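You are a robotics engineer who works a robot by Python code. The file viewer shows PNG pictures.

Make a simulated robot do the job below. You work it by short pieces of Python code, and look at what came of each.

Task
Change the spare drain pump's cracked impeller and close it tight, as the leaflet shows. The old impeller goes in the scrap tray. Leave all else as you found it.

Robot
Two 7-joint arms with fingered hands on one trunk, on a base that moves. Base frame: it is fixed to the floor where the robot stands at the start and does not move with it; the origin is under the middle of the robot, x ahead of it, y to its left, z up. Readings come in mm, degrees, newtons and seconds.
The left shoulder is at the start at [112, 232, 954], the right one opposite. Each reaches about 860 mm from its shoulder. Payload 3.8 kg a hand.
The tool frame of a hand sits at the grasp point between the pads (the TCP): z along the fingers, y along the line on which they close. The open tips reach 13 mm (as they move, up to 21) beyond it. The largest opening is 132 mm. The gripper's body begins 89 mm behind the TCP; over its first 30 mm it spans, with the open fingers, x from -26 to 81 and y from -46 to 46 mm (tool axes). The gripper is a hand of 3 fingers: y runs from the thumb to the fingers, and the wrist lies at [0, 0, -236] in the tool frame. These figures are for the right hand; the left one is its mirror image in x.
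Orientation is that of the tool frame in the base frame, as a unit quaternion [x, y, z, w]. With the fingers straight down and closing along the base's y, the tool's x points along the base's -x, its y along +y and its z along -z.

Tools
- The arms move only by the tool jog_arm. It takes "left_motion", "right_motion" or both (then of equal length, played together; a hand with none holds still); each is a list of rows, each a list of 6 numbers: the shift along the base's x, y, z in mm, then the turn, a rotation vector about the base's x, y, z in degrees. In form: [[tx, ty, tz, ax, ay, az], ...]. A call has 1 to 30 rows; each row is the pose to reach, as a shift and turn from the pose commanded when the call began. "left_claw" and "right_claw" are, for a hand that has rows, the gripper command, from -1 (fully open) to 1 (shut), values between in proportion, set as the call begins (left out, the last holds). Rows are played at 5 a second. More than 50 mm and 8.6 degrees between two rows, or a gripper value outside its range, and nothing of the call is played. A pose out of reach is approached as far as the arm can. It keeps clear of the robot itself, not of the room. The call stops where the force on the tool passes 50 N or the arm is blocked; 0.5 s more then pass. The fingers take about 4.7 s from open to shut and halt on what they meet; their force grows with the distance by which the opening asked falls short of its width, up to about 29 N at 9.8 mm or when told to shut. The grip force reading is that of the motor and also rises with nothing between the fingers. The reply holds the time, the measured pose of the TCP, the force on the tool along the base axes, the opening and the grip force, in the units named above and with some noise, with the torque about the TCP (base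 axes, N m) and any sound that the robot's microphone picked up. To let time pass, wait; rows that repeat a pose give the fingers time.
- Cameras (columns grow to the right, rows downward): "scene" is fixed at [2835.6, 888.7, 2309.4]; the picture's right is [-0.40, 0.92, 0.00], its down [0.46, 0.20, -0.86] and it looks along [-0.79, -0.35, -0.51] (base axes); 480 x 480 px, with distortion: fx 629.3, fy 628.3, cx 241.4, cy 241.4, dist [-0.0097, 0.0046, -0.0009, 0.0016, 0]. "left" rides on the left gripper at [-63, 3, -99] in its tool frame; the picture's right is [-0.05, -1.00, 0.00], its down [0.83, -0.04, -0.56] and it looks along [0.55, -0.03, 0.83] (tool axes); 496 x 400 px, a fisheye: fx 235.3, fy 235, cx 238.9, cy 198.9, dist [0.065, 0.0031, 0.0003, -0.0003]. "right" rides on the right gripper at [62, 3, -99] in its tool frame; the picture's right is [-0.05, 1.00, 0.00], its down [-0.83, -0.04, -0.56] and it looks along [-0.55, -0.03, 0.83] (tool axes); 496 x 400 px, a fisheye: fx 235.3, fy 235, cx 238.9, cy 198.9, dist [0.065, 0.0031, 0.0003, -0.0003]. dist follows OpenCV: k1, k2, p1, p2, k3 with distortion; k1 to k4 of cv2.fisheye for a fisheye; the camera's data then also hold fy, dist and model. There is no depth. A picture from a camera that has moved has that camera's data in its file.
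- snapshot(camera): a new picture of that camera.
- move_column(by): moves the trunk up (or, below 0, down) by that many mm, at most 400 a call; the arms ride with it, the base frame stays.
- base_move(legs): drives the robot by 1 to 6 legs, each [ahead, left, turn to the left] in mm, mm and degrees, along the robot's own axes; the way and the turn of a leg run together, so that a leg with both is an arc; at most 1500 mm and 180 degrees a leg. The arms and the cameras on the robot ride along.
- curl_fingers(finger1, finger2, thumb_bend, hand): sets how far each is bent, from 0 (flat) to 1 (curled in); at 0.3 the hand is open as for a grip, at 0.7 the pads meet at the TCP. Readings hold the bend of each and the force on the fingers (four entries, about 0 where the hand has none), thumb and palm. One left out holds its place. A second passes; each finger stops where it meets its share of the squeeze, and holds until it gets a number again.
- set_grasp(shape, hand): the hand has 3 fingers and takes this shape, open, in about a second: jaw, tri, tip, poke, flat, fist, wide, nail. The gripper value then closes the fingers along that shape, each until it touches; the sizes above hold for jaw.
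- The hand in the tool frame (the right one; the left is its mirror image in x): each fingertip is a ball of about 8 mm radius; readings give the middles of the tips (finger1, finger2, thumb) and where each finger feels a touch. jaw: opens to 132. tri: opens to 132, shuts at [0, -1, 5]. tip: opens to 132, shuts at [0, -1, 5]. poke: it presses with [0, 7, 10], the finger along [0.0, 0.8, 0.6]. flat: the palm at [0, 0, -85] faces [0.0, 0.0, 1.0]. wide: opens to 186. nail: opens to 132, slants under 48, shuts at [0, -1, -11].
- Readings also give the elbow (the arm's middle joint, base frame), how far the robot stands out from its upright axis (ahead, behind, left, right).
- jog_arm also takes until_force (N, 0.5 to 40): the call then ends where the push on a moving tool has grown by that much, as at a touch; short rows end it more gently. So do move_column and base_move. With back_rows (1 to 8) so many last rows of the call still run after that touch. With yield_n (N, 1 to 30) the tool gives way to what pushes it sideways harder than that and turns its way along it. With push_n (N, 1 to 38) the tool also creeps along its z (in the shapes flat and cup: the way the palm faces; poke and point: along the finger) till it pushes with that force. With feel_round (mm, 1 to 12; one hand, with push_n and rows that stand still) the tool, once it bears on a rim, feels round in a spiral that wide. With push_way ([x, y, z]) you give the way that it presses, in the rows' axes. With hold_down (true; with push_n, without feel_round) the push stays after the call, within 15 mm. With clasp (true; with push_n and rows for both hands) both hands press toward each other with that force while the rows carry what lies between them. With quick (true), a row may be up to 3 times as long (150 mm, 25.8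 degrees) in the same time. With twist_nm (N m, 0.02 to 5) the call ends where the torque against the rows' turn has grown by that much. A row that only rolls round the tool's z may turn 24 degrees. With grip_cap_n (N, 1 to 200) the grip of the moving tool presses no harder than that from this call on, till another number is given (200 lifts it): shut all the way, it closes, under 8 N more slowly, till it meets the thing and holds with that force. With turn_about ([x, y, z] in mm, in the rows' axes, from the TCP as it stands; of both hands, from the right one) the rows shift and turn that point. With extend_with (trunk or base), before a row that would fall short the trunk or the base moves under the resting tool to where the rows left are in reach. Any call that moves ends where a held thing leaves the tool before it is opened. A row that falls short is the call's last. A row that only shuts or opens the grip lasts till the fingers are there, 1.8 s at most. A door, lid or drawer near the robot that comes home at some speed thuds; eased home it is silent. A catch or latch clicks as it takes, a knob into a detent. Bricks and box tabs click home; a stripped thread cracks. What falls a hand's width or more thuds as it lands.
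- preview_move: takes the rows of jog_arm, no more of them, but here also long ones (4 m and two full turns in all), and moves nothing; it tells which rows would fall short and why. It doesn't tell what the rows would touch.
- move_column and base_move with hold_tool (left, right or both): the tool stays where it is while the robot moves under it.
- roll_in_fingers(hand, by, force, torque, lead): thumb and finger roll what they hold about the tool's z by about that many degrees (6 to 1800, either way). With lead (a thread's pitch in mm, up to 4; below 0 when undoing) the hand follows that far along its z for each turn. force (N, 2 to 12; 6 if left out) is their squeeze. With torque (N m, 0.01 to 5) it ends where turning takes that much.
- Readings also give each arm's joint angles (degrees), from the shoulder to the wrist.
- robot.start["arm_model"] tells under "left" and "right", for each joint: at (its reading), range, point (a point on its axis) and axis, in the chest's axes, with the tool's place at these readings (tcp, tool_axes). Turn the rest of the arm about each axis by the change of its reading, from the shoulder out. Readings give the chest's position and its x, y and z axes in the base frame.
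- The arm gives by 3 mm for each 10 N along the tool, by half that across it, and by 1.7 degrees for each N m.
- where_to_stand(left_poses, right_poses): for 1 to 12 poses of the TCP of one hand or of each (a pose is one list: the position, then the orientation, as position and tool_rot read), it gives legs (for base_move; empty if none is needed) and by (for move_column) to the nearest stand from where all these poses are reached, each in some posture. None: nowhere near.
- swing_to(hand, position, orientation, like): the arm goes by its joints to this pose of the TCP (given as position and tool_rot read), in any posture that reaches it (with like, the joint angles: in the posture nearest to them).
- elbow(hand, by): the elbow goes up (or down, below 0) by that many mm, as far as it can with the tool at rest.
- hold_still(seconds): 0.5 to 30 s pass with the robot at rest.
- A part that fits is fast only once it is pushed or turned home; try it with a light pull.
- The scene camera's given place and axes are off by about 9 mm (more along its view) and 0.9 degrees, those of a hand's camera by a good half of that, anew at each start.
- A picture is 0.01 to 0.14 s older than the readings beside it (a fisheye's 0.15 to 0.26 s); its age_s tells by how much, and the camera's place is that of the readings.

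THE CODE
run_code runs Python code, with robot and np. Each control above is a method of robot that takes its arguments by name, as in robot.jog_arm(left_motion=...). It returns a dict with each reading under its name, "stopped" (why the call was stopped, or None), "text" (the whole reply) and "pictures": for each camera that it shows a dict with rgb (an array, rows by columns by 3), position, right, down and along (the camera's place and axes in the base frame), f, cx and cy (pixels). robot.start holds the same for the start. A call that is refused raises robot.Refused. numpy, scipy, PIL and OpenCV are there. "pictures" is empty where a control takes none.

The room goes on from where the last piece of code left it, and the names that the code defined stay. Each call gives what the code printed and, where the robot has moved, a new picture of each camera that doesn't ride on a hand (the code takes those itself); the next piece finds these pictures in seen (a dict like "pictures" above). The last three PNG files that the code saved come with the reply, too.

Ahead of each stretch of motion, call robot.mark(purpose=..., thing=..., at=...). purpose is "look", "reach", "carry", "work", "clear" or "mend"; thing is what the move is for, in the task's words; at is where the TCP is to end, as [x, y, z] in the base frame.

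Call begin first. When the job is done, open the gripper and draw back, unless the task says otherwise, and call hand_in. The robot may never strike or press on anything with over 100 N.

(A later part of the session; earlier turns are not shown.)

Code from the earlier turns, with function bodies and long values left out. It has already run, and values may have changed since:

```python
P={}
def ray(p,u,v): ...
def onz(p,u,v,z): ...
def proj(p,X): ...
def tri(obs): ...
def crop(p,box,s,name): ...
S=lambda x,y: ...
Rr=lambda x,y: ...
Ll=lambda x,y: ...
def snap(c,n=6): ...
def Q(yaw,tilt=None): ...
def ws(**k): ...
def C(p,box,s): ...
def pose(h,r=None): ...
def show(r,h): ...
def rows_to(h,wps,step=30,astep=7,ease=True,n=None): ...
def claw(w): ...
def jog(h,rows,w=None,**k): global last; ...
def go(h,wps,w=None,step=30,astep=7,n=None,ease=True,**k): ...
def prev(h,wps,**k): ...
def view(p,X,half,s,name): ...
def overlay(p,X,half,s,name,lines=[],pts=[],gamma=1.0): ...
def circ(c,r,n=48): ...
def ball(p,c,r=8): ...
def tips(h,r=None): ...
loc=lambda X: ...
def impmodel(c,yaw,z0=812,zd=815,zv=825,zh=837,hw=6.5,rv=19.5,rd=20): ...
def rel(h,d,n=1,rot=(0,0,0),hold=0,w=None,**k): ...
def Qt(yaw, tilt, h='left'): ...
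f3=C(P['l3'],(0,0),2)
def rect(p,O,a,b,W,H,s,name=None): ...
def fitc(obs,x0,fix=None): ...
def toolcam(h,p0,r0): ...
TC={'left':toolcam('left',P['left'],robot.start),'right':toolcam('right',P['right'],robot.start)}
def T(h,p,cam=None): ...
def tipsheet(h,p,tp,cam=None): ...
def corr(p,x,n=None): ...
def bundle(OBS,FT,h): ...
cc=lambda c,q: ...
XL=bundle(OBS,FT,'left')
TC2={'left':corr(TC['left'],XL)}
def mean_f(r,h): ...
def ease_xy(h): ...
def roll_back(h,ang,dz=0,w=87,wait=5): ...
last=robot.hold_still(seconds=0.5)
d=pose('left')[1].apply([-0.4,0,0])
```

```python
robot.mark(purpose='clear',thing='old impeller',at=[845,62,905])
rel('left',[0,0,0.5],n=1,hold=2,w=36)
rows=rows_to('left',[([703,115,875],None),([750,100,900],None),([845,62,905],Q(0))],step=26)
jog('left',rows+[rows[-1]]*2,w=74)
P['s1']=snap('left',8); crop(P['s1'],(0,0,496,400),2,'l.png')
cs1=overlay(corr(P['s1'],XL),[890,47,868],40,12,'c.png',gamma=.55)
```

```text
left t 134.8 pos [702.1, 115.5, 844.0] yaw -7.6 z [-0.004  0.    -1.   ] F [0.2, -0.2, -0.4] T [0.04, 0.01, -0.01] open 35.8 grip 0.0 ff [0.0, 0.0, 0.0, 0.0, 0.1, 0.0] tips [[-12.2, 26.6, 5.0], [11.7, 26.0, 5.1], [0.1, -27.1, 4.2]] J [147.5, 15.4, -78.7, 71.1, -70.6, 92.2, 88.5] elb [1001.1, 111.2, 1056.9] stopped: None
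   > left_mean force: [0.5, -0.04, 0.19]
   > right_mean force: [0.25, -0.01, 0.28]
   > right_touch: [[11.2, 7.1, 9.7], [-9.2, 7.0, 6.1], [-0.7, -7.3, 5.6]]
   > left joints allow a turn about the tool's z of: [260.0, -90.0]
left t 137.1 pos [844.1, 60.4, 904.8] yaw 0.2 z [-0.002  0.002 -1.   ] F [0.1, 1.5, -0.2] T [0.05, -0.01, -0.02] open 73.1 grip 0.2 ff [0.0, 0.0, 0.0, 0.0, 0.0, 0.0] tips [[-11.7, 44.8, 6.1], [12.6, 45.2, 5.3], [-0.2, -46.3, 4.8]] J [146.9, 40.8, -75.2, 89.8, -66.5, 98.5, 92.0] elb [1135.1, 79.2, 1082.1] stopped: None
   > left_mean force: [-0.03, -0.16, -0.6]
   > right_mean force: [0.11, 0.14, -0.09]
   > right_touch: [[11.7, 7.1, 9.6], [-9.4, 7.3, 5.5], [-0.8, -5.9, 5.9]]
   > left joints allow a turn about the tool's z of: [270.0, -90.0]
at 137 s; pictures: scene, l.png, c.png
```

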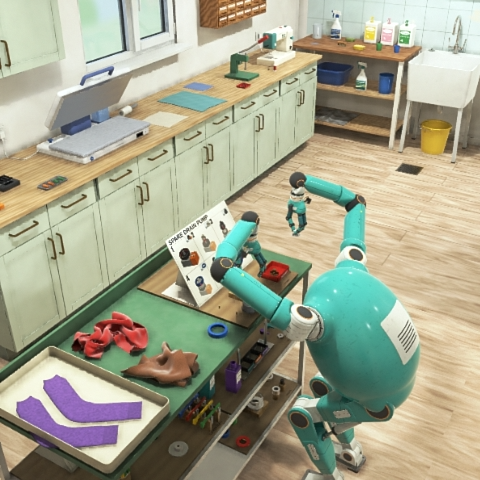

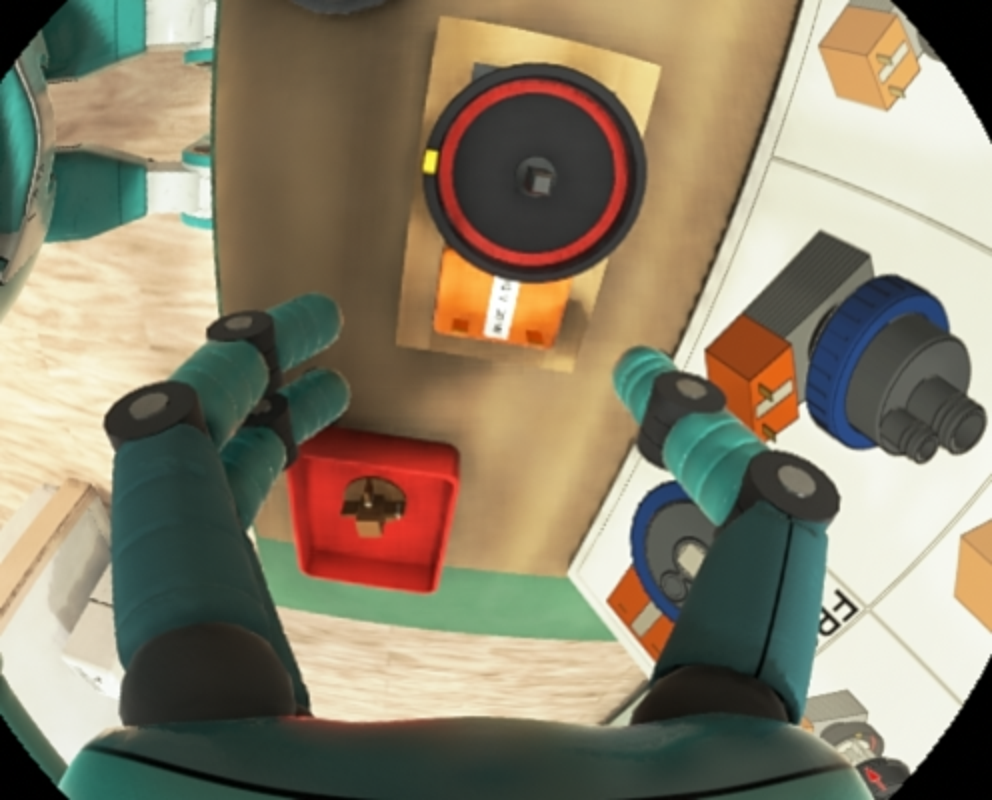

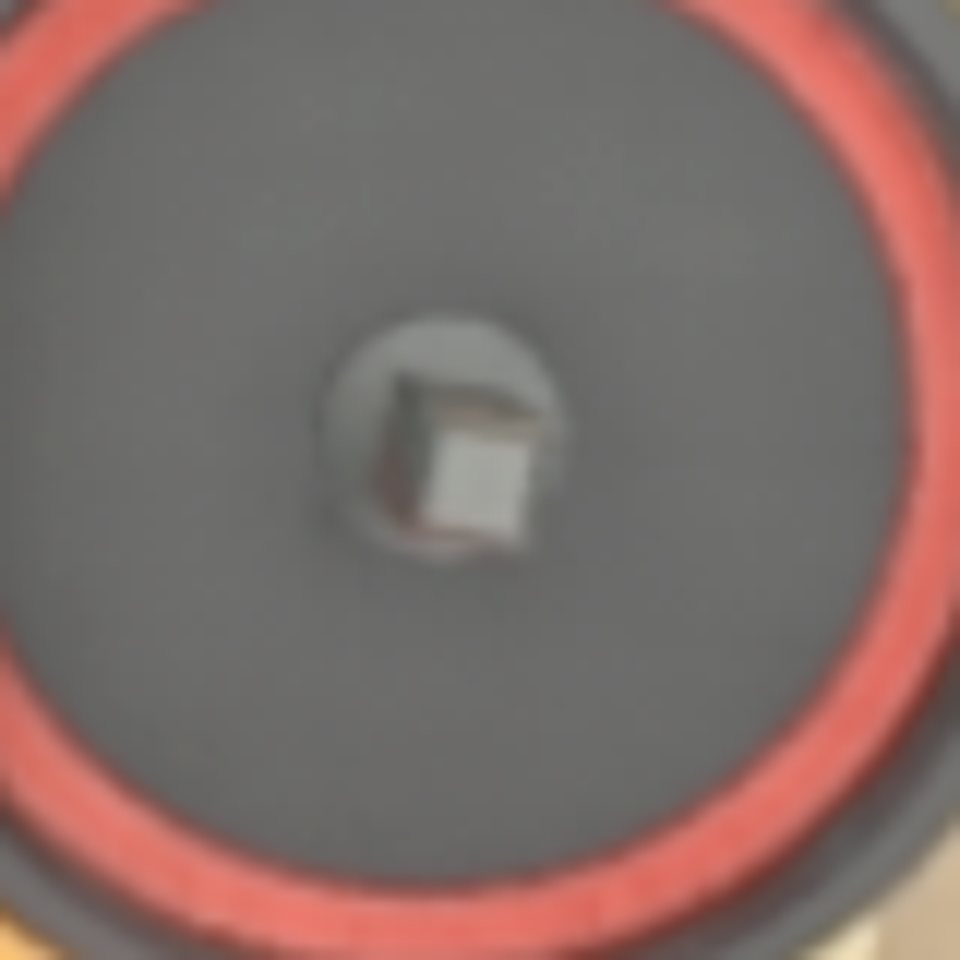

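```python
print('shaft top',[onz(*cs1(*q),876).round(1) for q in [(437,427),(533,441),(518,538),(420,522)]])
print('seal',fitc([cs1(*a) for a in [(0,210),(180,0),(680,0),(850,200),(915,440),(820,720),(440,890),(150,800),(0,630)]],[890,47,860,24],fix={2:860}))
N=18
lr=rows_to('left',[([900,85,912],Q(15)),([1006,139,892],Q(45))],n=12); lr+=[lr[-1]]*(N-12+2)
rr=rows_to('right',[([800,70,950],Q(0)),([889.5,47,924],Q(4.3))],n=N); rr+=[rr[-1]]*2
print(robot.preview_move(left_motion=lr,right_motion=rr)['text'])
robot.mark(purpose='carry',thing='new impeller',at=[890,47,891])
last=robot.jog_arm(left_motion=lr,right_motion=rr); show(last,'left'); show(last,'right')
P['n1l']=snap('left',6); P['n1r']=snap('right',6); N1=last
crop(P['n1l'],(0,0,496,400),2,'l.png')
cl=overlay(corr(P['n1l'],XL),[890,47,885],45,11,'b.png',gamma=.65)
cr=overlay(T('right',P['n1r']),[0,0,20],70,7,'c.png',gamma=.65)
```

```text
shaft top [array([893.7,  50.4, 876. ]), array([893.4,  46. , 876. ]), array([888.9,  46.2, 876. ]), array([889.3,  50.8, 876. ])]
seal (array([891.6,  48.2, 860. ,  24.6]), np.float64(0.38))
every row is in reach
left fingertips at the last pose, as now bent (base frame): [[984.0, 180.0, 886.0], [967.0, 163.0, 887.0], [1040.0, 107.0, 889.0]]
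right fingertips at the last pose, as now bent (base frame): [[876.0, 54.0, 920.0], [900.0, 60.0, 919.0], [890.0, 35.0, 920.0]]
left t 141.2 pos [1007.5, 139.9, 891.5] yaw 45.0 z [ 0.003 -0.007 -1.   ] F [-0.3, -1.0, 0.4] T [-0.02, 0.01, 0.04] open 73.1 grip 0.1 ff [0.0, 0.1, 0.0, 0.0, 0.1, 0.0] tips [[-11.7, 44.8, 6.1], [12.6, 45.2, 5.3], [-0.2, -46.3, 4.8]] J [150.3, 71.7, -76.7, 127.6, -56.6, 92.5, 142.8] elb [1299.7, 123.2, 1099.5] stopped: None
   > left_mean force: [-0.25, -0.17, -0.1]
   > right_mean force: [-0.06, 0.09, -0.2]
   > right_touch: [[11.1, 7.0, 9.2], [-9.3, 6.6, 5.3], [-1.2, -6.7, 4.5]]
   > left joints allow a turn about the tool's z of: [320.0, -30.0]
   > right joints allow a turn about the tool's z of: [290.0, -60.0]
right t 141.2 pos [888.5, 45.1, 924.1] yaw 4.2 z [ 0.    -0.006 -1.   ] F [-0.4, 0.5, -0.6] T [-0.05, -0.02, -0.05] open 6.8 grip 7.5 ff [2.5, 4.4, 0.0, 0.0, 6.8, 0.0] tips [[12.1, 7.9, 4.3], [-11.7, 11.9, 5.0], [0.5, -12.0, 4.3]] J [150.9, 44.8, -79.0, 89.5, 117.0, -98.0, -112.7] elb [618.6, 167.5, 1102.9] stopped: None
   > left_mean force: [-0.25, -0.17, -0.1]
   > right_mean force: [-0.06, 0.09, -0.2]
   > right_touch: [[11.1, 7.0, 9.2], [-9.3, 6.6, 5.3], [-1.2, -6.7, 4.5]]
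   > left joints allow a turn about the tool's z of: [320.0, -30.0]
   > right joints allow a turn about the tool's z of: [290.0, -60.0]
at 141 s; pictures: scene, l.png, b.png, c.png
```

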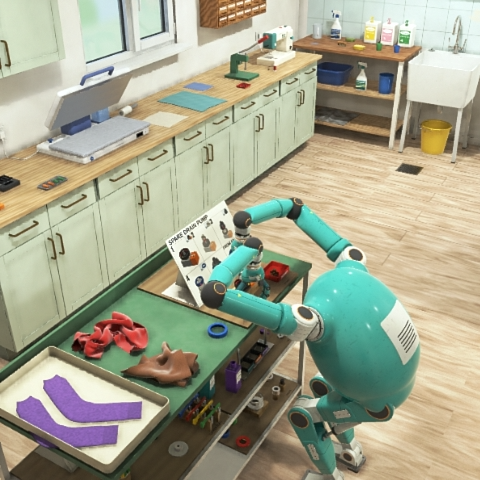

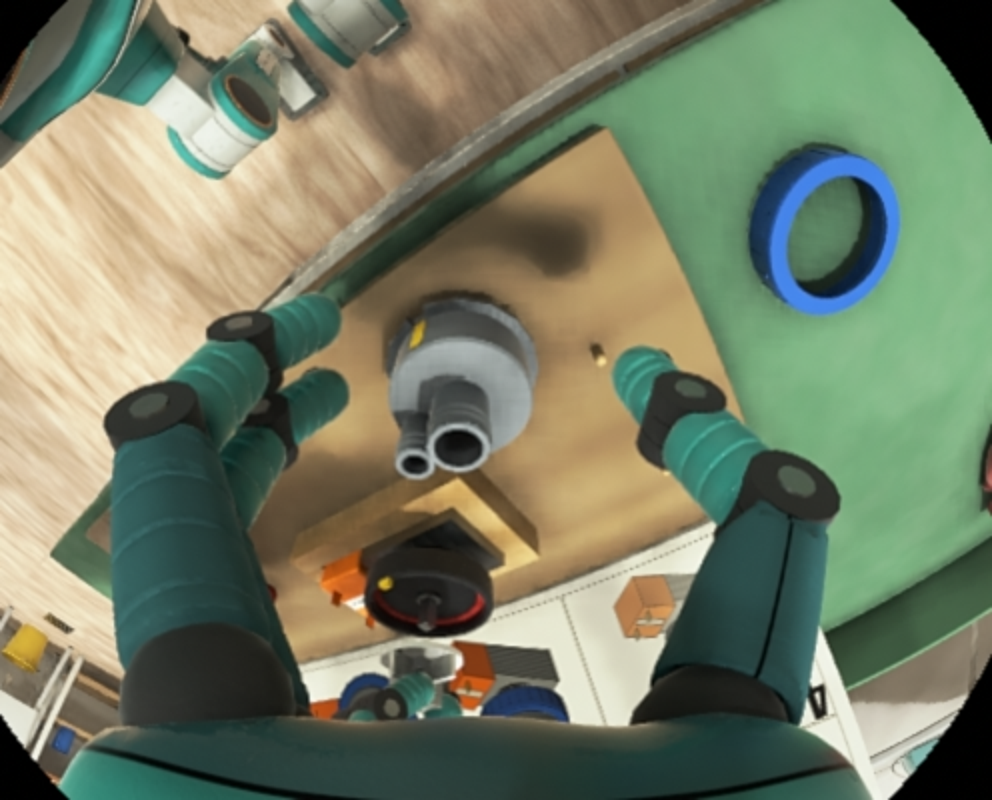

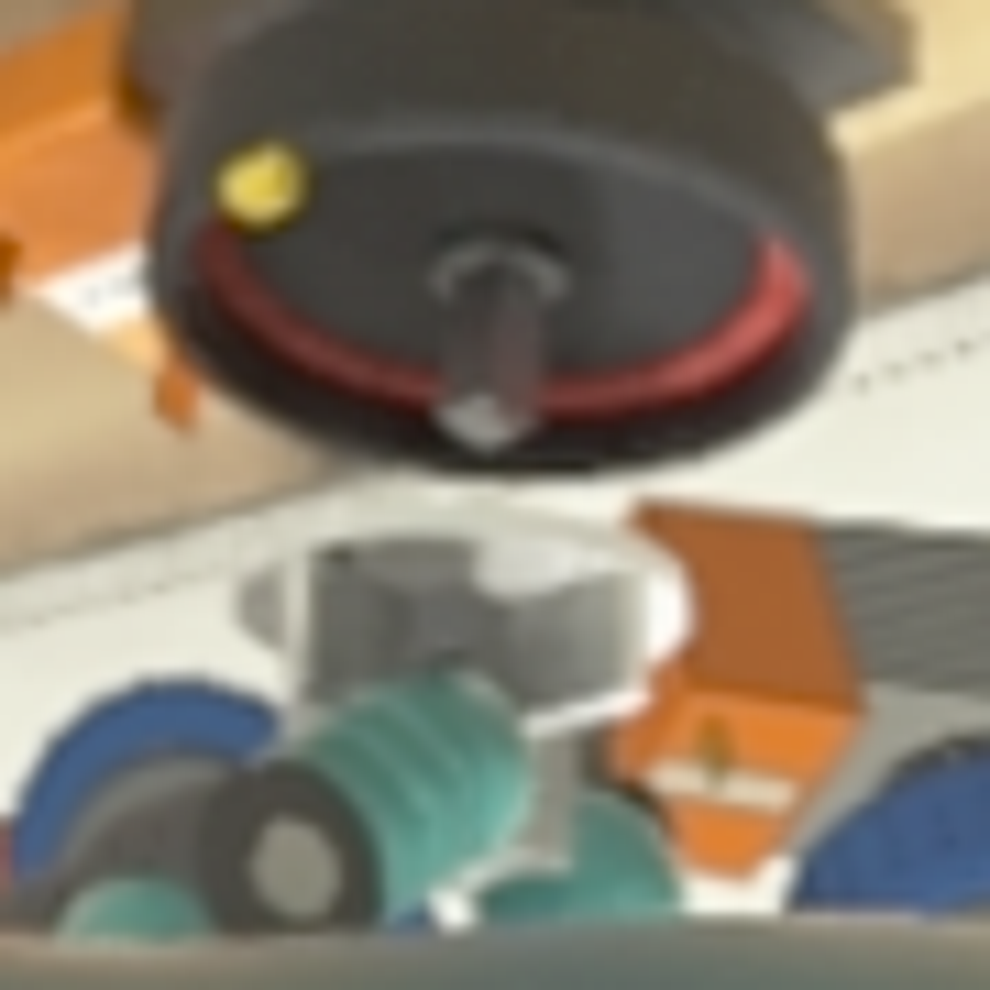

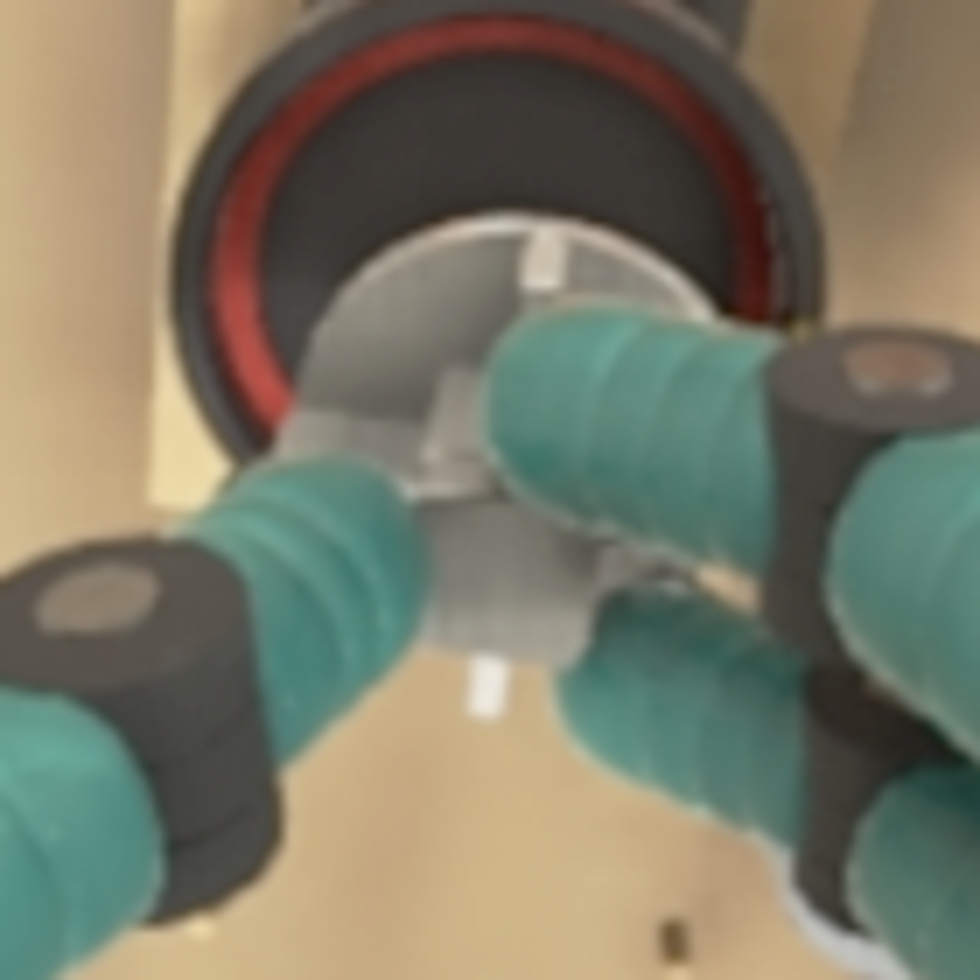

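```python
XR=np.array([0,0,2.5,0,0,0.]); TC2['right']=corr(TC['right'],XR)
k5=C(T('right',P['r5'],TC2),(175,125),8)
print('r5 vane ends',onz(*k5(492,157),13).round(1),onz(*k5(521,653),13).round(1))
for z in (2,3,4): print('hub',z,[onz(*k5(*q),z)[:2].round(1) for q in [(410,587),(615,580),(397,410),(618,400)]])
for z in (24,26,28): print('disc',fitc([k5(*a) for a in [(500,80),(240,320),(262,235),(330,155),(410,100),(600,95),(690,155)]],[0,0,z,19],fix={2:z}),onz(*k5(490,95),z).round(1))
kr=cc(cr,T('right',P['n1r'],TC2))
print('now vane ends',onz(*kr(541,290),13).round(1),onz(*kr(484,719),13).round(1))
for z in (24,26,28): print('disc',fitc([kr(*a) for a in [(515,211),(400,243),(330,305),(297,390),(640,243),(715,315)]],[0,0,z,19],fix={2:z}),onz(*kr(546,232),z).round(1))
print('hub',[onz(*kr(*q),3).round(1) for q in [(578,664),(425,647)]])
sealp=[(261,250),(285,165),(370,82),(495,53),(620,90),(705,175),(738,280),(272,340),(292,385)]
colp=[(170,270),(190,160),(250,62),(770,95),(812,190),(826,280),(185,375),(228,455)]
for z in (60,63,66): print('seal',fitc([kr(*a) for a in sealp],[0,0,z,24],fix={2:z}),fitc([kr(*a) for a in colp],[0,0,z-7,32],fix={2:z-7}))
kl=cc(cl,corr(P['n1l'],XL))
print('shaft top',tri([kl(486,428),cs1(477,482)]),'shoulder',tri([kl(500,280),cs1(447,440)]))
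print('key',tri([kl(260,197),(corr(P['s1'],XL),430/2-.25,161/2-.25)]))
```

```text
r5 vane ends [20.2 -0.4 13. ] [-17.3  -0.6  13. ]
hub 2 [array([-4., -7.]), array([-4.2,  5.9]), array([ 8.7, -6.7]), array([8.6, 6.5])]
hub 3 [array([-4.6, -7.1]), array([-4.8,  6. ]), array([ 8.2, -6.8]), array([8.1, 6.5])]
hub 4 [array([-5.3, -7.2]), array([-5.5,  6. ]), array([ 7.6, -6.9]), array([7.6, 6.5])]
disc (array([ 2.4, -0.4, 24. , 18.9]), np.float64(0.26)) [20.6 -0.6 24. ]
disc (array([ 1.4, -0.5, 26. , 19.2]), np.float64(0.26)) [19.9 -0.7 26. ]
disc (array([ 0.5, -0.6, 28. , 19.5]), np.float64(0.26)) [19.2 -0.7 28. ]
now vane ends [19.5  4.4 13. ] [-17.3  -1.8  13. ]
disc (array([ 3.8,  2.3, 24. , 18.1]), np.float64(0.02)) [20.1  5.1 24. ]
disc (array([ 2.8,  2.3, 26. , 18.4]), np.float64(0.02)) [19.4  5.2 26. ]
disc (array([ 1.9,  2.3, 28. , 18.7]), np.float64(0.03)) [18.7  5.2 28. ]
hub [array([-5.6,  5.8,  3. ]), array([-3.5, -5.2,  3. ])]
seal (array([ 2.4,  0.5, 60. , 23.9]), np.float64(0.3)) (array([ 4.1,  0.6, 53. , 32. ]), np.float64(0.2))
seal (array([ 1.3,  0.5, 63. , 24.3]), np.float64(0.31)) (array([ 3. ,  0.6, 56. , 32.6]), np.float64(0.21))
seal (array([ 0.2,  0.4, 66. , 24.8]), np.float64(0.31)) (array([ 1.9,  0.5, 59. , 33.2]), np.float64(0.21))
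shaft top (array([891.4,  49.3, 879.5]), [0.5, 0.5]) shoulder (array([891.3,  48.8, 863.8]), [0.5, 0.5])
key (array([895. ,  79.2, 871.7]), [0.5, 0.5])
at 141 s; pictures: none, as the robot has not moved
```

```python
print('key dir',onz(*kr(802,326),52.5))
Rr_=pose('right')[1]; piv=Rr_.apply([1.5,2.3,28])
rel('right',[-0.8,-1.9,-13],n=4,rot=[-3.8,-0.8,-1.0],hold=2,turn_about=list(map(float,piv)))
P['n2l']=snap('left',6); P['n2r']=snap('right',6)
SH=np.array([891.35,49.0,0])
cl=overlay(corr(P['n1l'],XL)|{'rgb':P['n2l']['rgb']},[890,47,885],45,11,'b.png',gamma=.65,lines=[np.array([SH+[0,0,860],SH+[0,0,915]]),circ(SH+[0,0,886],19)])
cr=overlay(T('right',P['n2r'],TC2),[0,0,20],70,7,'c.png',gamma=.65)
```

```text
key dir [-0.24664259 30.28142359 52.5       ]
right t 142.5 pos [888.4, 47.1, 910.9] yaw 3.3 z [ 0.016 -0.064 -0.998] F [0.5, -0.1, 0.7] T [-0.02, 0.01, -0.02] open 6.8 grip 6.6 ff [2.5, 4.5, 0.1, 0.0, 8.2, 0.0] tips [[12.1, 7.9, 4.3], [-11.7, 11.9, 5.0], [0.5, -12.0, 4.3]] J [149.9, 46.9, -79.1, 95.0, 113.8, -94.4, -109.3] elb [609.1, 167.4, 1100.9] stopped: None
   > left_mean force: [-0.41, 0.37, -0.63]
   > right_mean force: [-0.2, -0.24, -0.38]
   > right_touch: [[10.5, 7.2, 9.2], [-8.6, 7.2, 6.2], [-1.4, -7.3, 6.3]]
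   > right joints allow a turn about the tool's z of: [290.0, -60.0]
at 143 s; pictures: scene, b.png, c.png
```

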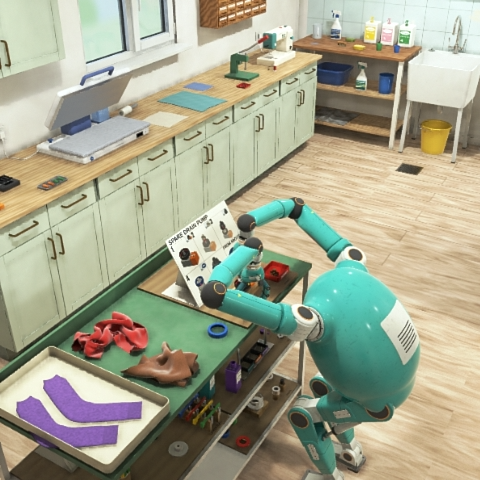

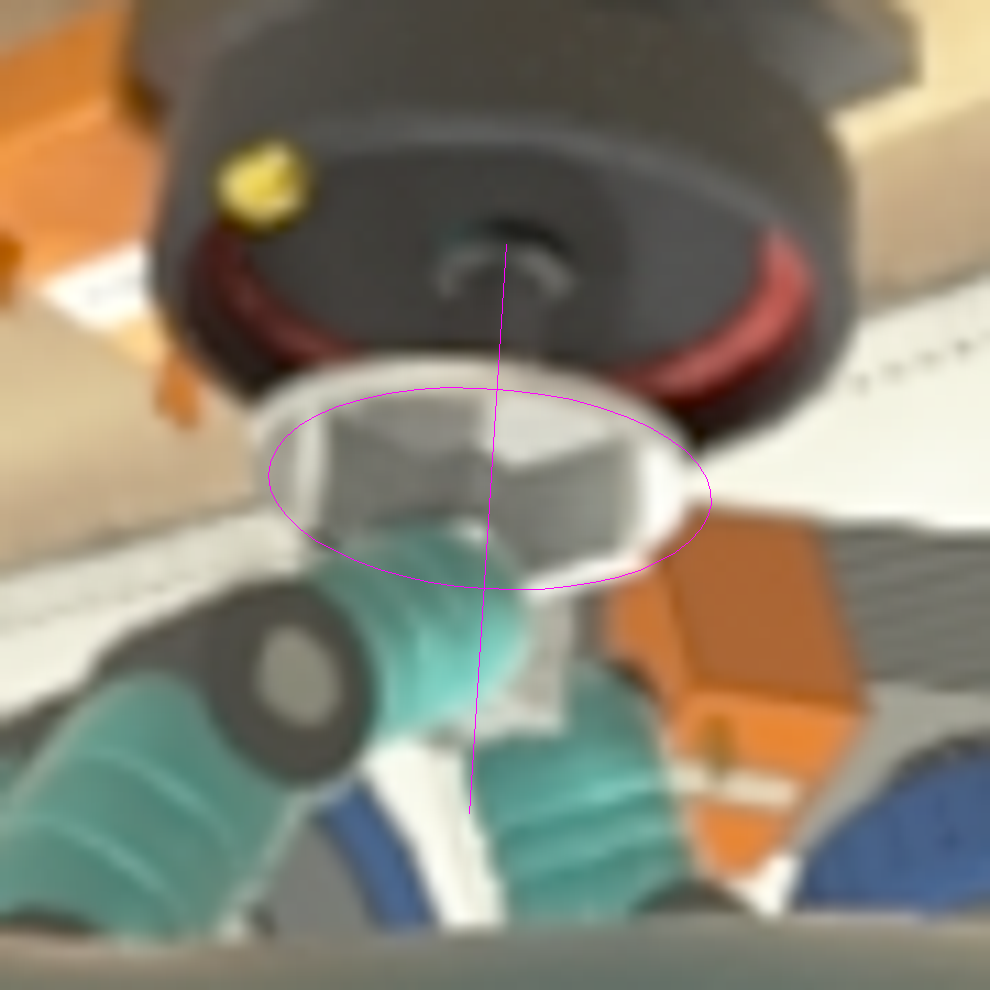

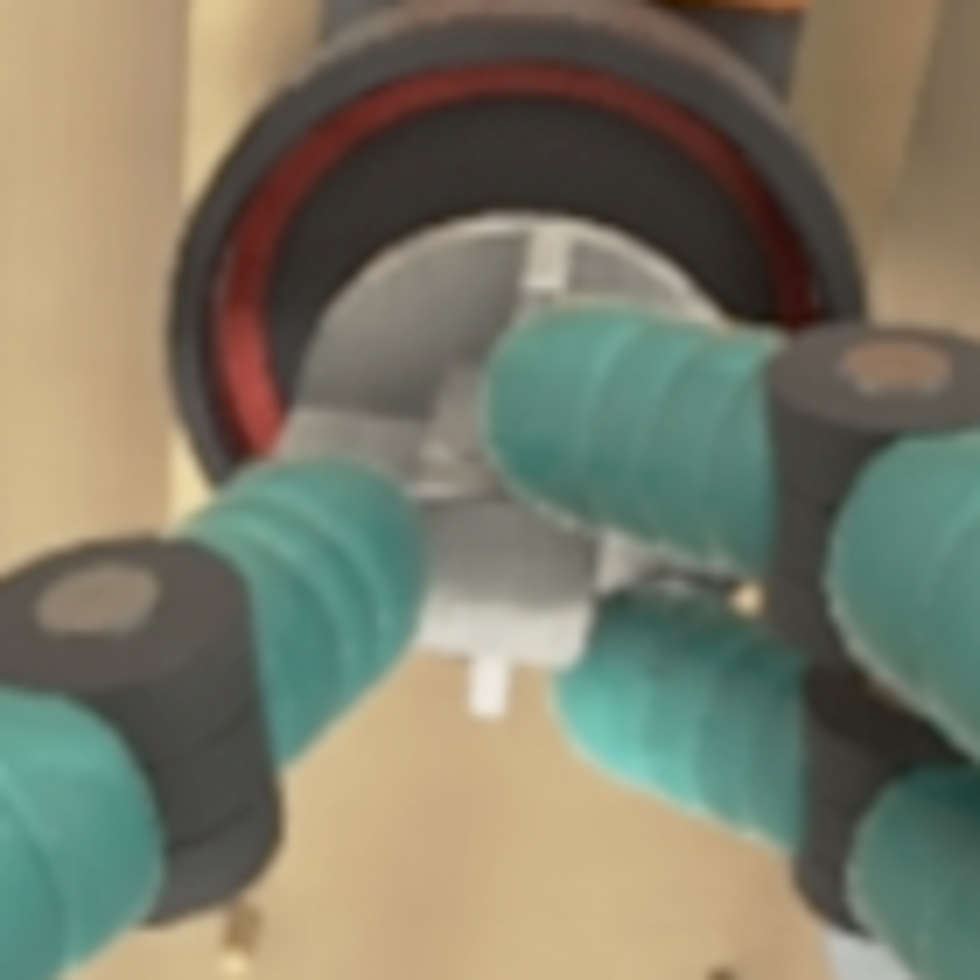

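```python
qr=corr(P['n2r'],XR); kw=cc(cr,qr); tcp=P['n2r']['position']-pose('right')[1].apply([62.5,3,-99]); print(tcp)
dz=tcp[2]-911
sealp=[(268,325),(290,230),(380,135),(515,98),(640,130),(730,205),(778,310),(282,400)]
colp=[(166,350),(180,250),(240,140),(800,160),(845,240),(866,315),(185,440),(212,485)]
print('seal',fitc([kw(*a) for a in sealp],[889,45,862,24],fix={2:862+dz}),'collar',fitc([kw(*a) for a in colp],[889,45,868,32],fix={2:868+dz}))
print('disc',fitc([kw(*a) for a in [(515,211),(400,243),(330,305),(297,390),(640,243),(715,315)]],[889,45,885,19],fix={2:885+dz}))
a=onz(*kw(543,290),898+dz);b=onz(*kw(486,719),898+dz);print('vanes',a,b,(a+b)/2,np.degrees(np.arctan2(*(b-a)[1::-1])))
ql=corr(P['n1l'],XL); o,d=ray(ql,*cl(469,455)[1:]); lat=np.cross(d,[0,0,1]); lat/=np.linalg.norm(lat); print(lat,(SH-o)@lat)
```

```text
[888.82972853  46.77087152 909.56370391]
seal (array([889.4,  46.1, 860.6,  24.3]), np.float64(0.15)) collar (array([889. ,  45.7, 866.6,  32.4]), np.float64(0.15))
disc (array([886.5,  47.2, 883.6,  18.6]), np.float64(0.06))
vanes [869.18157184  49.15656877 896.56370391] [906.81598746  45.30835471 896.56370391] [887.99877965  47.23246174 896.56370391] -5.838346829165813
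[-0.65688961  0.75398677  0.        ] -2.0144665820755425
at 143 s; pictures: none, as the robot has not moved
```

```python
robot.mark(purpose='work',thing='new impeller (fit on the shaft)',at=[890,45.8,891])
rows=[[1.6,-1.3,-0.5,0,0,0],[1.6,-1.3,-1,0,0,0]]+[[1.6,-1.3,-z,0,0,0] for z in np.arange(2,24.1,1.0)]
jog('right',rows,until_force=2.0)
last=robot.hold_still(seconds=0.5); show(last,'right')
P['n3l']=snap('left',6); P['n3r']=snap('right',6)
cl=overlay(corr(P['n1l'],XL)|{'rgb':P['n3l']['rgb']},[890,47,885],45,11,'b.png',gamma=.65,lines=[np.array([SH+[0,0,860],SH+[0,0,915]]),circ(SH+[0,0,867],19)])
cr=overlay(T('right',P['n3r'],TC2),[0,0,20],70,7,'c.png',gamma=.65)
```

```text
right t 146.8 pos [890.4, 45.4, 894.8] yaw 3.5 z [ 0.018 -0.063 -0.998] F [-0.6, -0.6, 0.1] T [0.03, 0.04, -0.01] open 6.7 grip 7.3 ff [2.9, 3.7, 0.0, 0.0, 8.1, 0.1] tips [[12.1, 7.9, 4.3], [-11.7, 11.9, 5.0], [0.5, -12.0, 4.3]] J [149.1, 46.8, -80.5, 96.3, 112.9, -92.3, -108.8] elb [607.1, 162.2, 1096.2] stopped: stopped in row 19 (right hand): the force on the tool changed by as much as was asked; the commanded pose now lies on the row's line, as far along as the tool got
   > right_touch: [[10.3, 6.6, 7.9], [-9.3, 6.7, 5.6], [0.4, -7.9, 7.3]]
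   > right joints allow a turn about the tool's z of: [290.0, -60.0]
   > stopped in row 19 (right hand): the force on the tool changed by as much as was asked; the commanded pose now lies on the row's line, as far along as the tool got
right t 147.3 pos [888.7, 45.6, 895.6] yaw 3.3 z [ 0.012 -0.066 -0.998] F [-1.7, -0.7, -0.4] T [-0.07, 0.02, -0.04] open 6.7 grip 6.8 ff [2.7, 3.4, 0.0, 0.0, 7.5, 0.1] tips [[12.1, 7.9, 4.3], [-11.7, 11.9, 5.0], [0.5, -12.0, 4.3]] J [149.1, 46.8, -80.5, 96.2, 113.0, -92.4, -108.8] elb [608.3, 163.9, 1095.7] stopped: None
   > left_mean force: [0.35, -0.34, 0.03]
   > right_mean force: [-1.46, -0.63, -0.27]
   > right_touch: [[9.8, 7.1, 7.6], [-9.1, 6.6, 5.8], [0.0, -8.1, 6.3]]
at 147 s; pictures: scene, b.png, c.png
```

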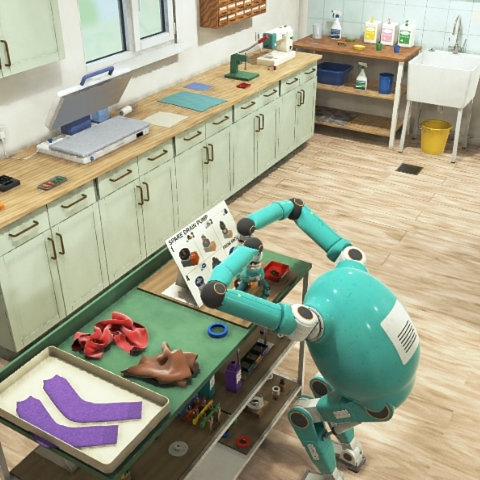

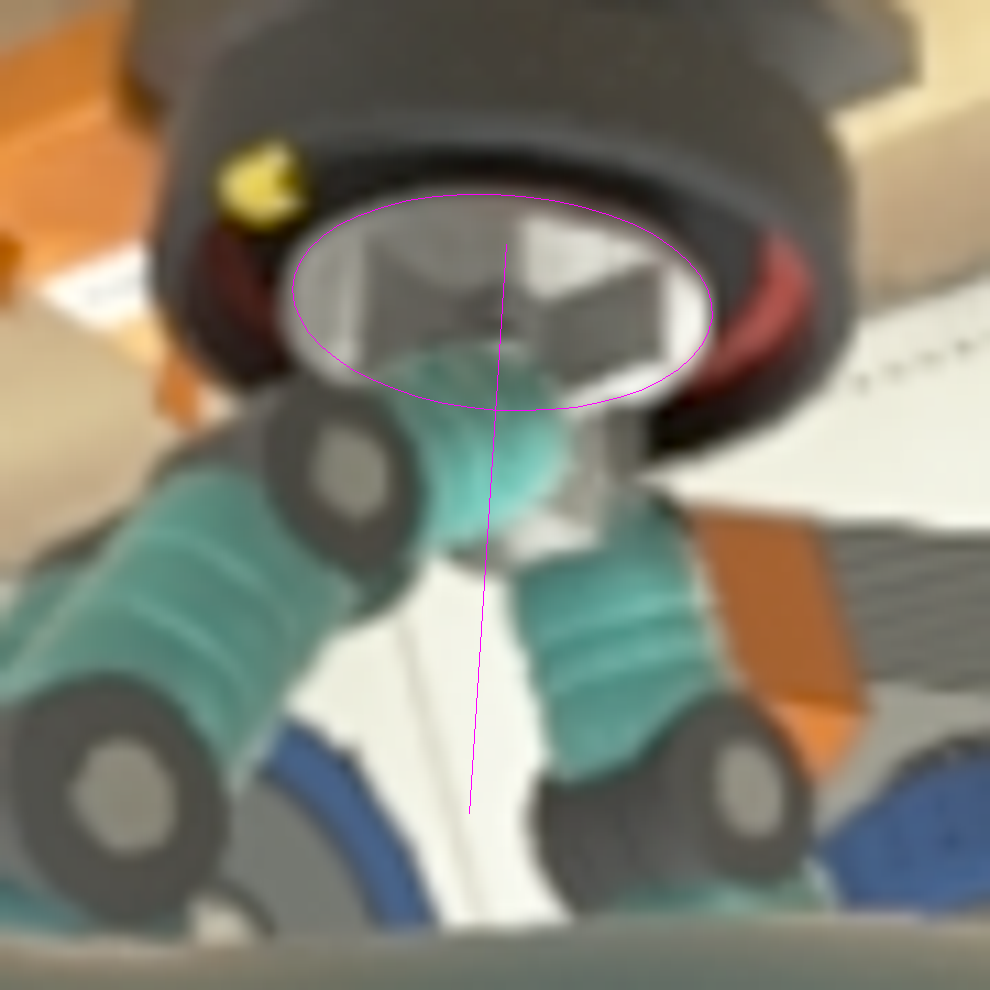

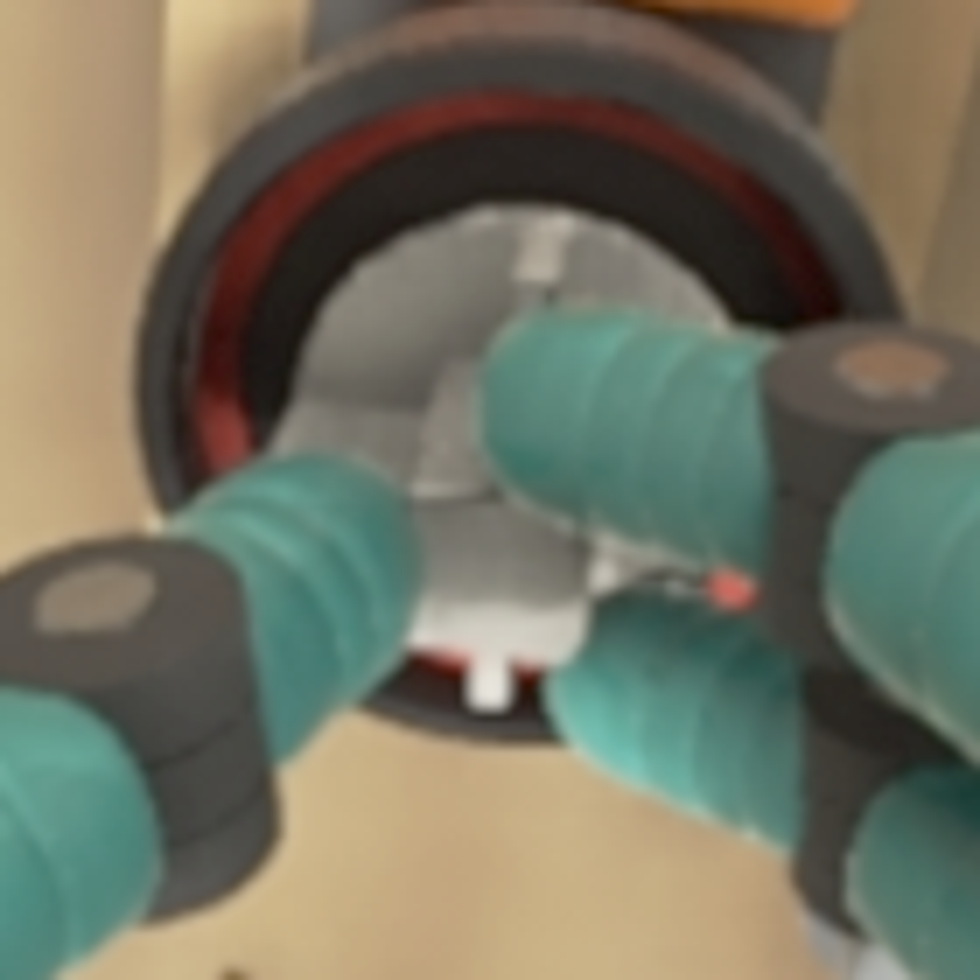

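```python
rows=[[-0.5,-0.2,-z,0,0,0] for z in np.arange(0.7,7.1,0.7)]
jog('right',rows,until_force=7.0)
last=robot.hold_still(seconds=0.5); show(last,'right')
P['n4l']=snap('left',6); P['n4r']=snap('right',6)
cl=overlay(corr(P['n1l'],XL)|{'rgb':P['n4l']['rgb']},[890,47,885],45,11,'b.png',gamma=.65,lines=[np.array([SH+[0,0,860],SH+[0,0,915]]),circ(SH+[0,0,867],19)],pts=[[910.3,46.7,878.6],[910.3,46.7,867.6]])
cr=overlay(T('right',P['n4r'],TC2),[0,0,20],70,7,'c.png',gamma=.65)
```

```text
right t 149.7 pos [887.8, 45.9, 892.0] yaw 3.5 z [ 0.016 -0.064 -0.998] F [0.1, -0.4, 0.6] T [0.0, -0.04, -0.01] open 6.5 grip 6.9 ff [3.0, 3.9, 0.1, 0.0, 8.8, 0.1] tips [[12.1, 7.9, 4.3], [-11.7, 11.9, 5.0], [0.5, -12.0, 4.3]] J [148.7, 46.9, -80.4, 96.6, 112.6, -92.2, -108.7] elb [605.9, 163.8, 1094.0] stopped: stopped in row 9 (right hand): the force on the tool changed by as much as was asked; the commanded pose now lies on the row's line, as far along as the tool got
   > right_touch: [[11.7, 7.6, 10.1], [-8.6, 7.0, 5.8], [-0.5, -7.3, 6.1]]
   > right joints allow a turn about the tool's z of: [290.0, -60.0]
   > stopped in row 9 (right hand): the force on the tool changed by as much as was asked; the commanded pose now lies on the row's line, as far along as the tool got
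right t 150.2 pos [887.8, 45.9, 892.0] yaw 3.5 z [ 0.016 -0.064 -0.998] F [0.2, -0.8, 1.9] T [-0.01, 0.01, 0.02] open 6.5 grip 7.2 ff [2.9, 3.8, 0.1, 0.0, 8.7, 0.0] tips [[12.1, 7.9, 4.3], [-11.7, 11.9, 5.0], [0.5, -12.0, 4.3]] J [148.7, 46.9, -80.4, 96.6, 112.6, -92.2, -108.7] elb [605.9, 163.8, 1094.0] stopped: None
   > left_mean force: [0.01, -0.19, 0.34]
   > right_mean force: [-0.58, 0.14, 0.85]
   > right_touch: [[11.4, 6.8, 9.4], [-9.2, 7.2, 6.1], [-0.5, -8.1, 7.0]]
at 150 s; pictures: scene, b.png, c.png
```

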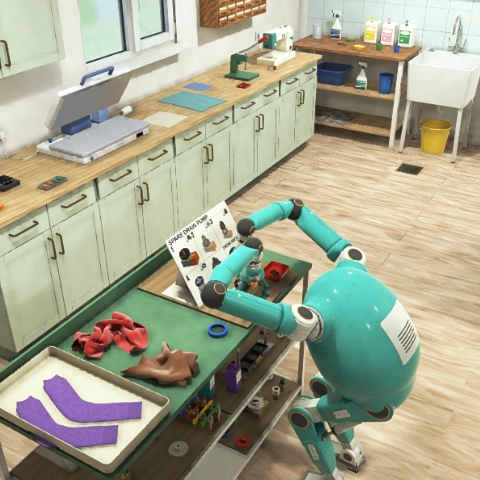

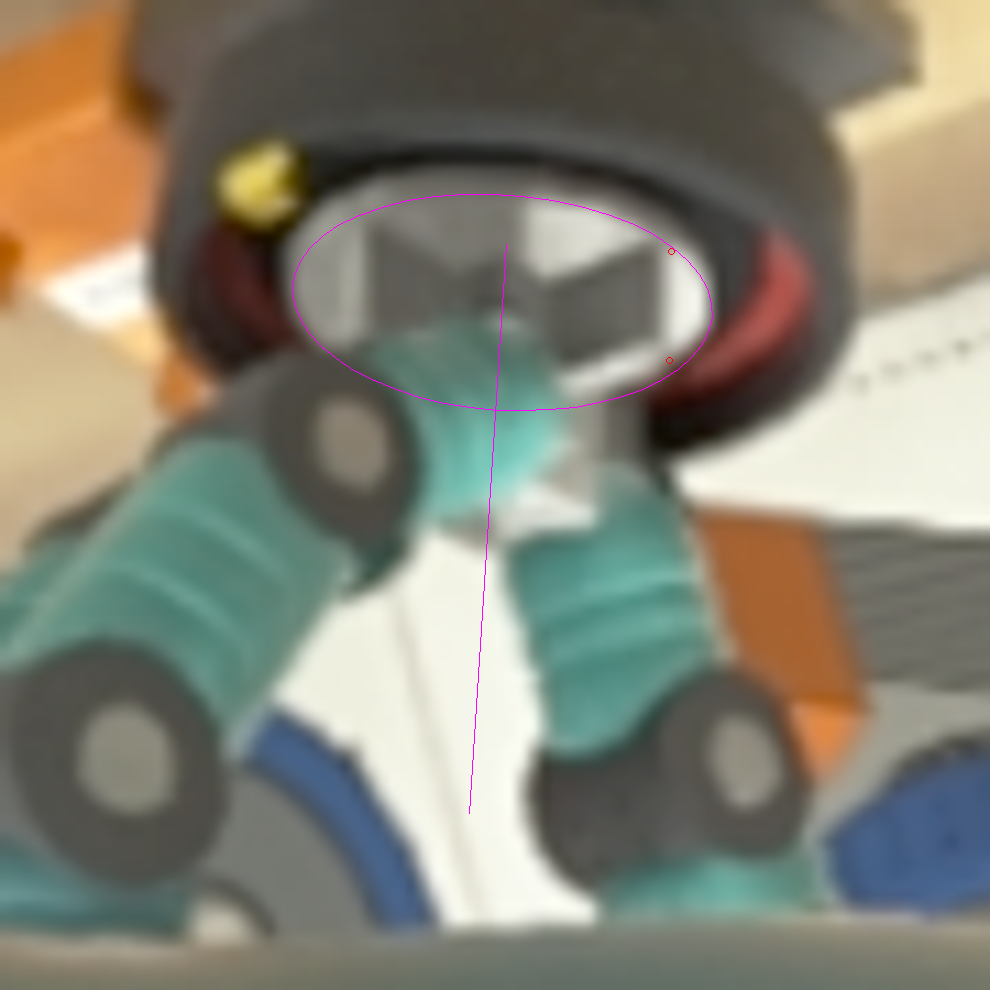

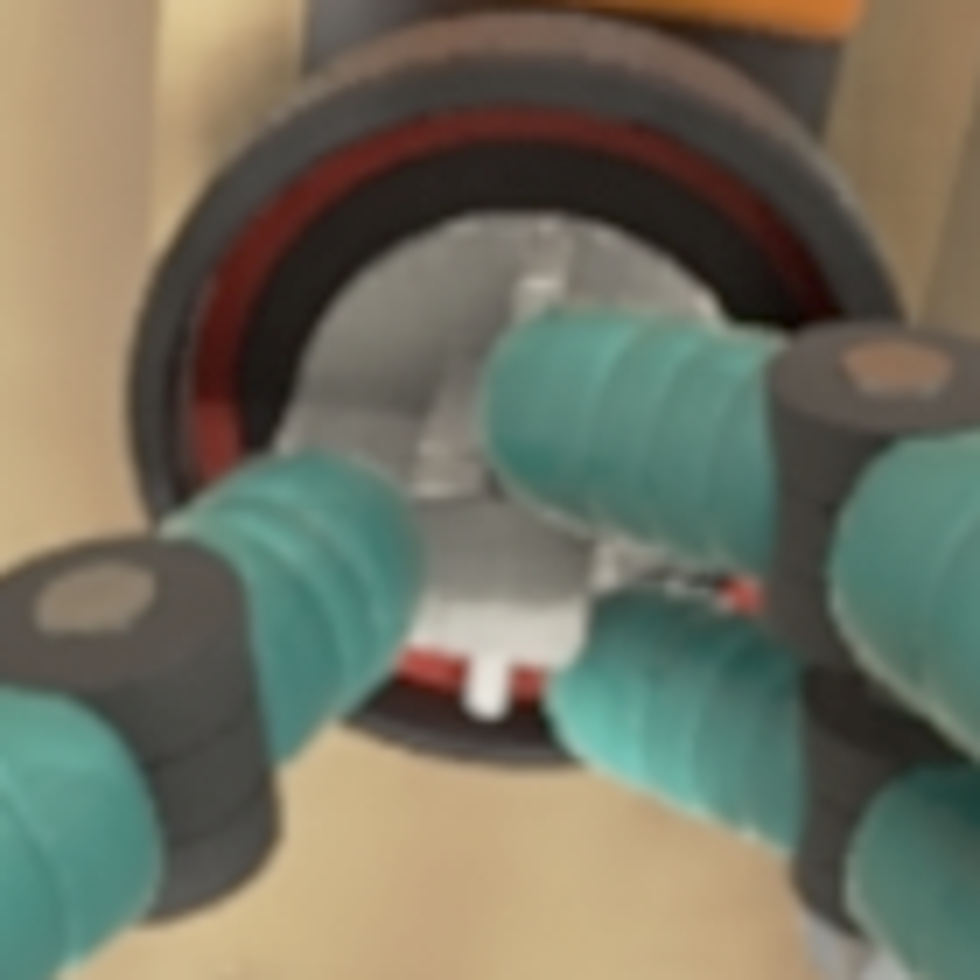

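```python
rows=[[0,0,-z,0,0,0] for z in np.arange(1,8.1,1.0)]
jog('right',rows,until_force=13.0)
last=robot.hold_still(seconds=0.5); show(last,'right')
P['n5l']=snap('left',6); P['n5r']=snap('right',6)
cl=overlay(corr(P['n1l'],XL)|{'rgb':P['n5l']['rgb']},[890,47,885],45,11,'b.png',gamma=.65,lines=[np.array([SH+[0,0,860],SH+[0,0,915]]),circ(SH+[0,0,867],19)],pts=[[910.3,46.7,878.6],[910.3,46.7,867.6]])
```

```text
right t 152.5 pos [888.1, 45.6, 891.5] yaw 3.4 z [ 0.018 -0.073 -0.997] F [-0.1, 0.9, 1.7] T [0.01, -0.01, 0.0] open 7.5 grip 6.9 ff [2.9, 4.9, 0.0, 0.0, 7.8, 0.0] tips [[11.3, 9.0, 3.1], [-11.7, 11.9, 5.0], [0.5, -12.0, 4.3]] J [148.5, 47.0, -80.1, 97.0, 112.1, -92.0, -108.3] elb [606.7, 163.9, 1091.0] stopped: stopped in row 8 (right hand): the force on the tool changed by as much as was asked; the commanded pose now lies on the row's line, as far along as the tool got
   > right_touch: [[10.8, 7.3, 8.9], [-9.3, 7.2, 6.0], [-0.3, -7.3, 5.3]]
   > right joints allow a turn about the tool's z of: [290.0, -60.0]
   > stopped in row 8 (right hand): the force on the tool changed by as much as was asked; the commanded pose now lies on the row's line, as far along as the tool got
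right t 153.0 pos [888.2, 45.4, 891.5] yaw 3.2 z [ 0.014 -0.064 -0.998] F [-0.9, 1.0, 2.5] T [0.02, -0.01, 0.01] open 7.4 grip 6.9 ff [3.2, 5.2, 0.0, 0.1, 8.5, 0.0] tips [[11.3, 9.0, 3.1], [-11.7, 11.9, 5.0], [0.5, -12.0, 4.3]] J [148.4, 46.7, -80.1, 96.4, 112.4, -92.4, -108.6] elb [609.7, 164.0, 1094.7] stopped: None
   > left_mean force: [-0.09, 0.04, -0.12]
   > right_mean force: [-0.81, 1.24, 2.26]
   > right_touch: [[10.5, 7.8, 9.0], [-8.7, 6.9, 5.9], [0.2, -8.4, 6.9]]
at 153 s; pictures: scene, b.png
```

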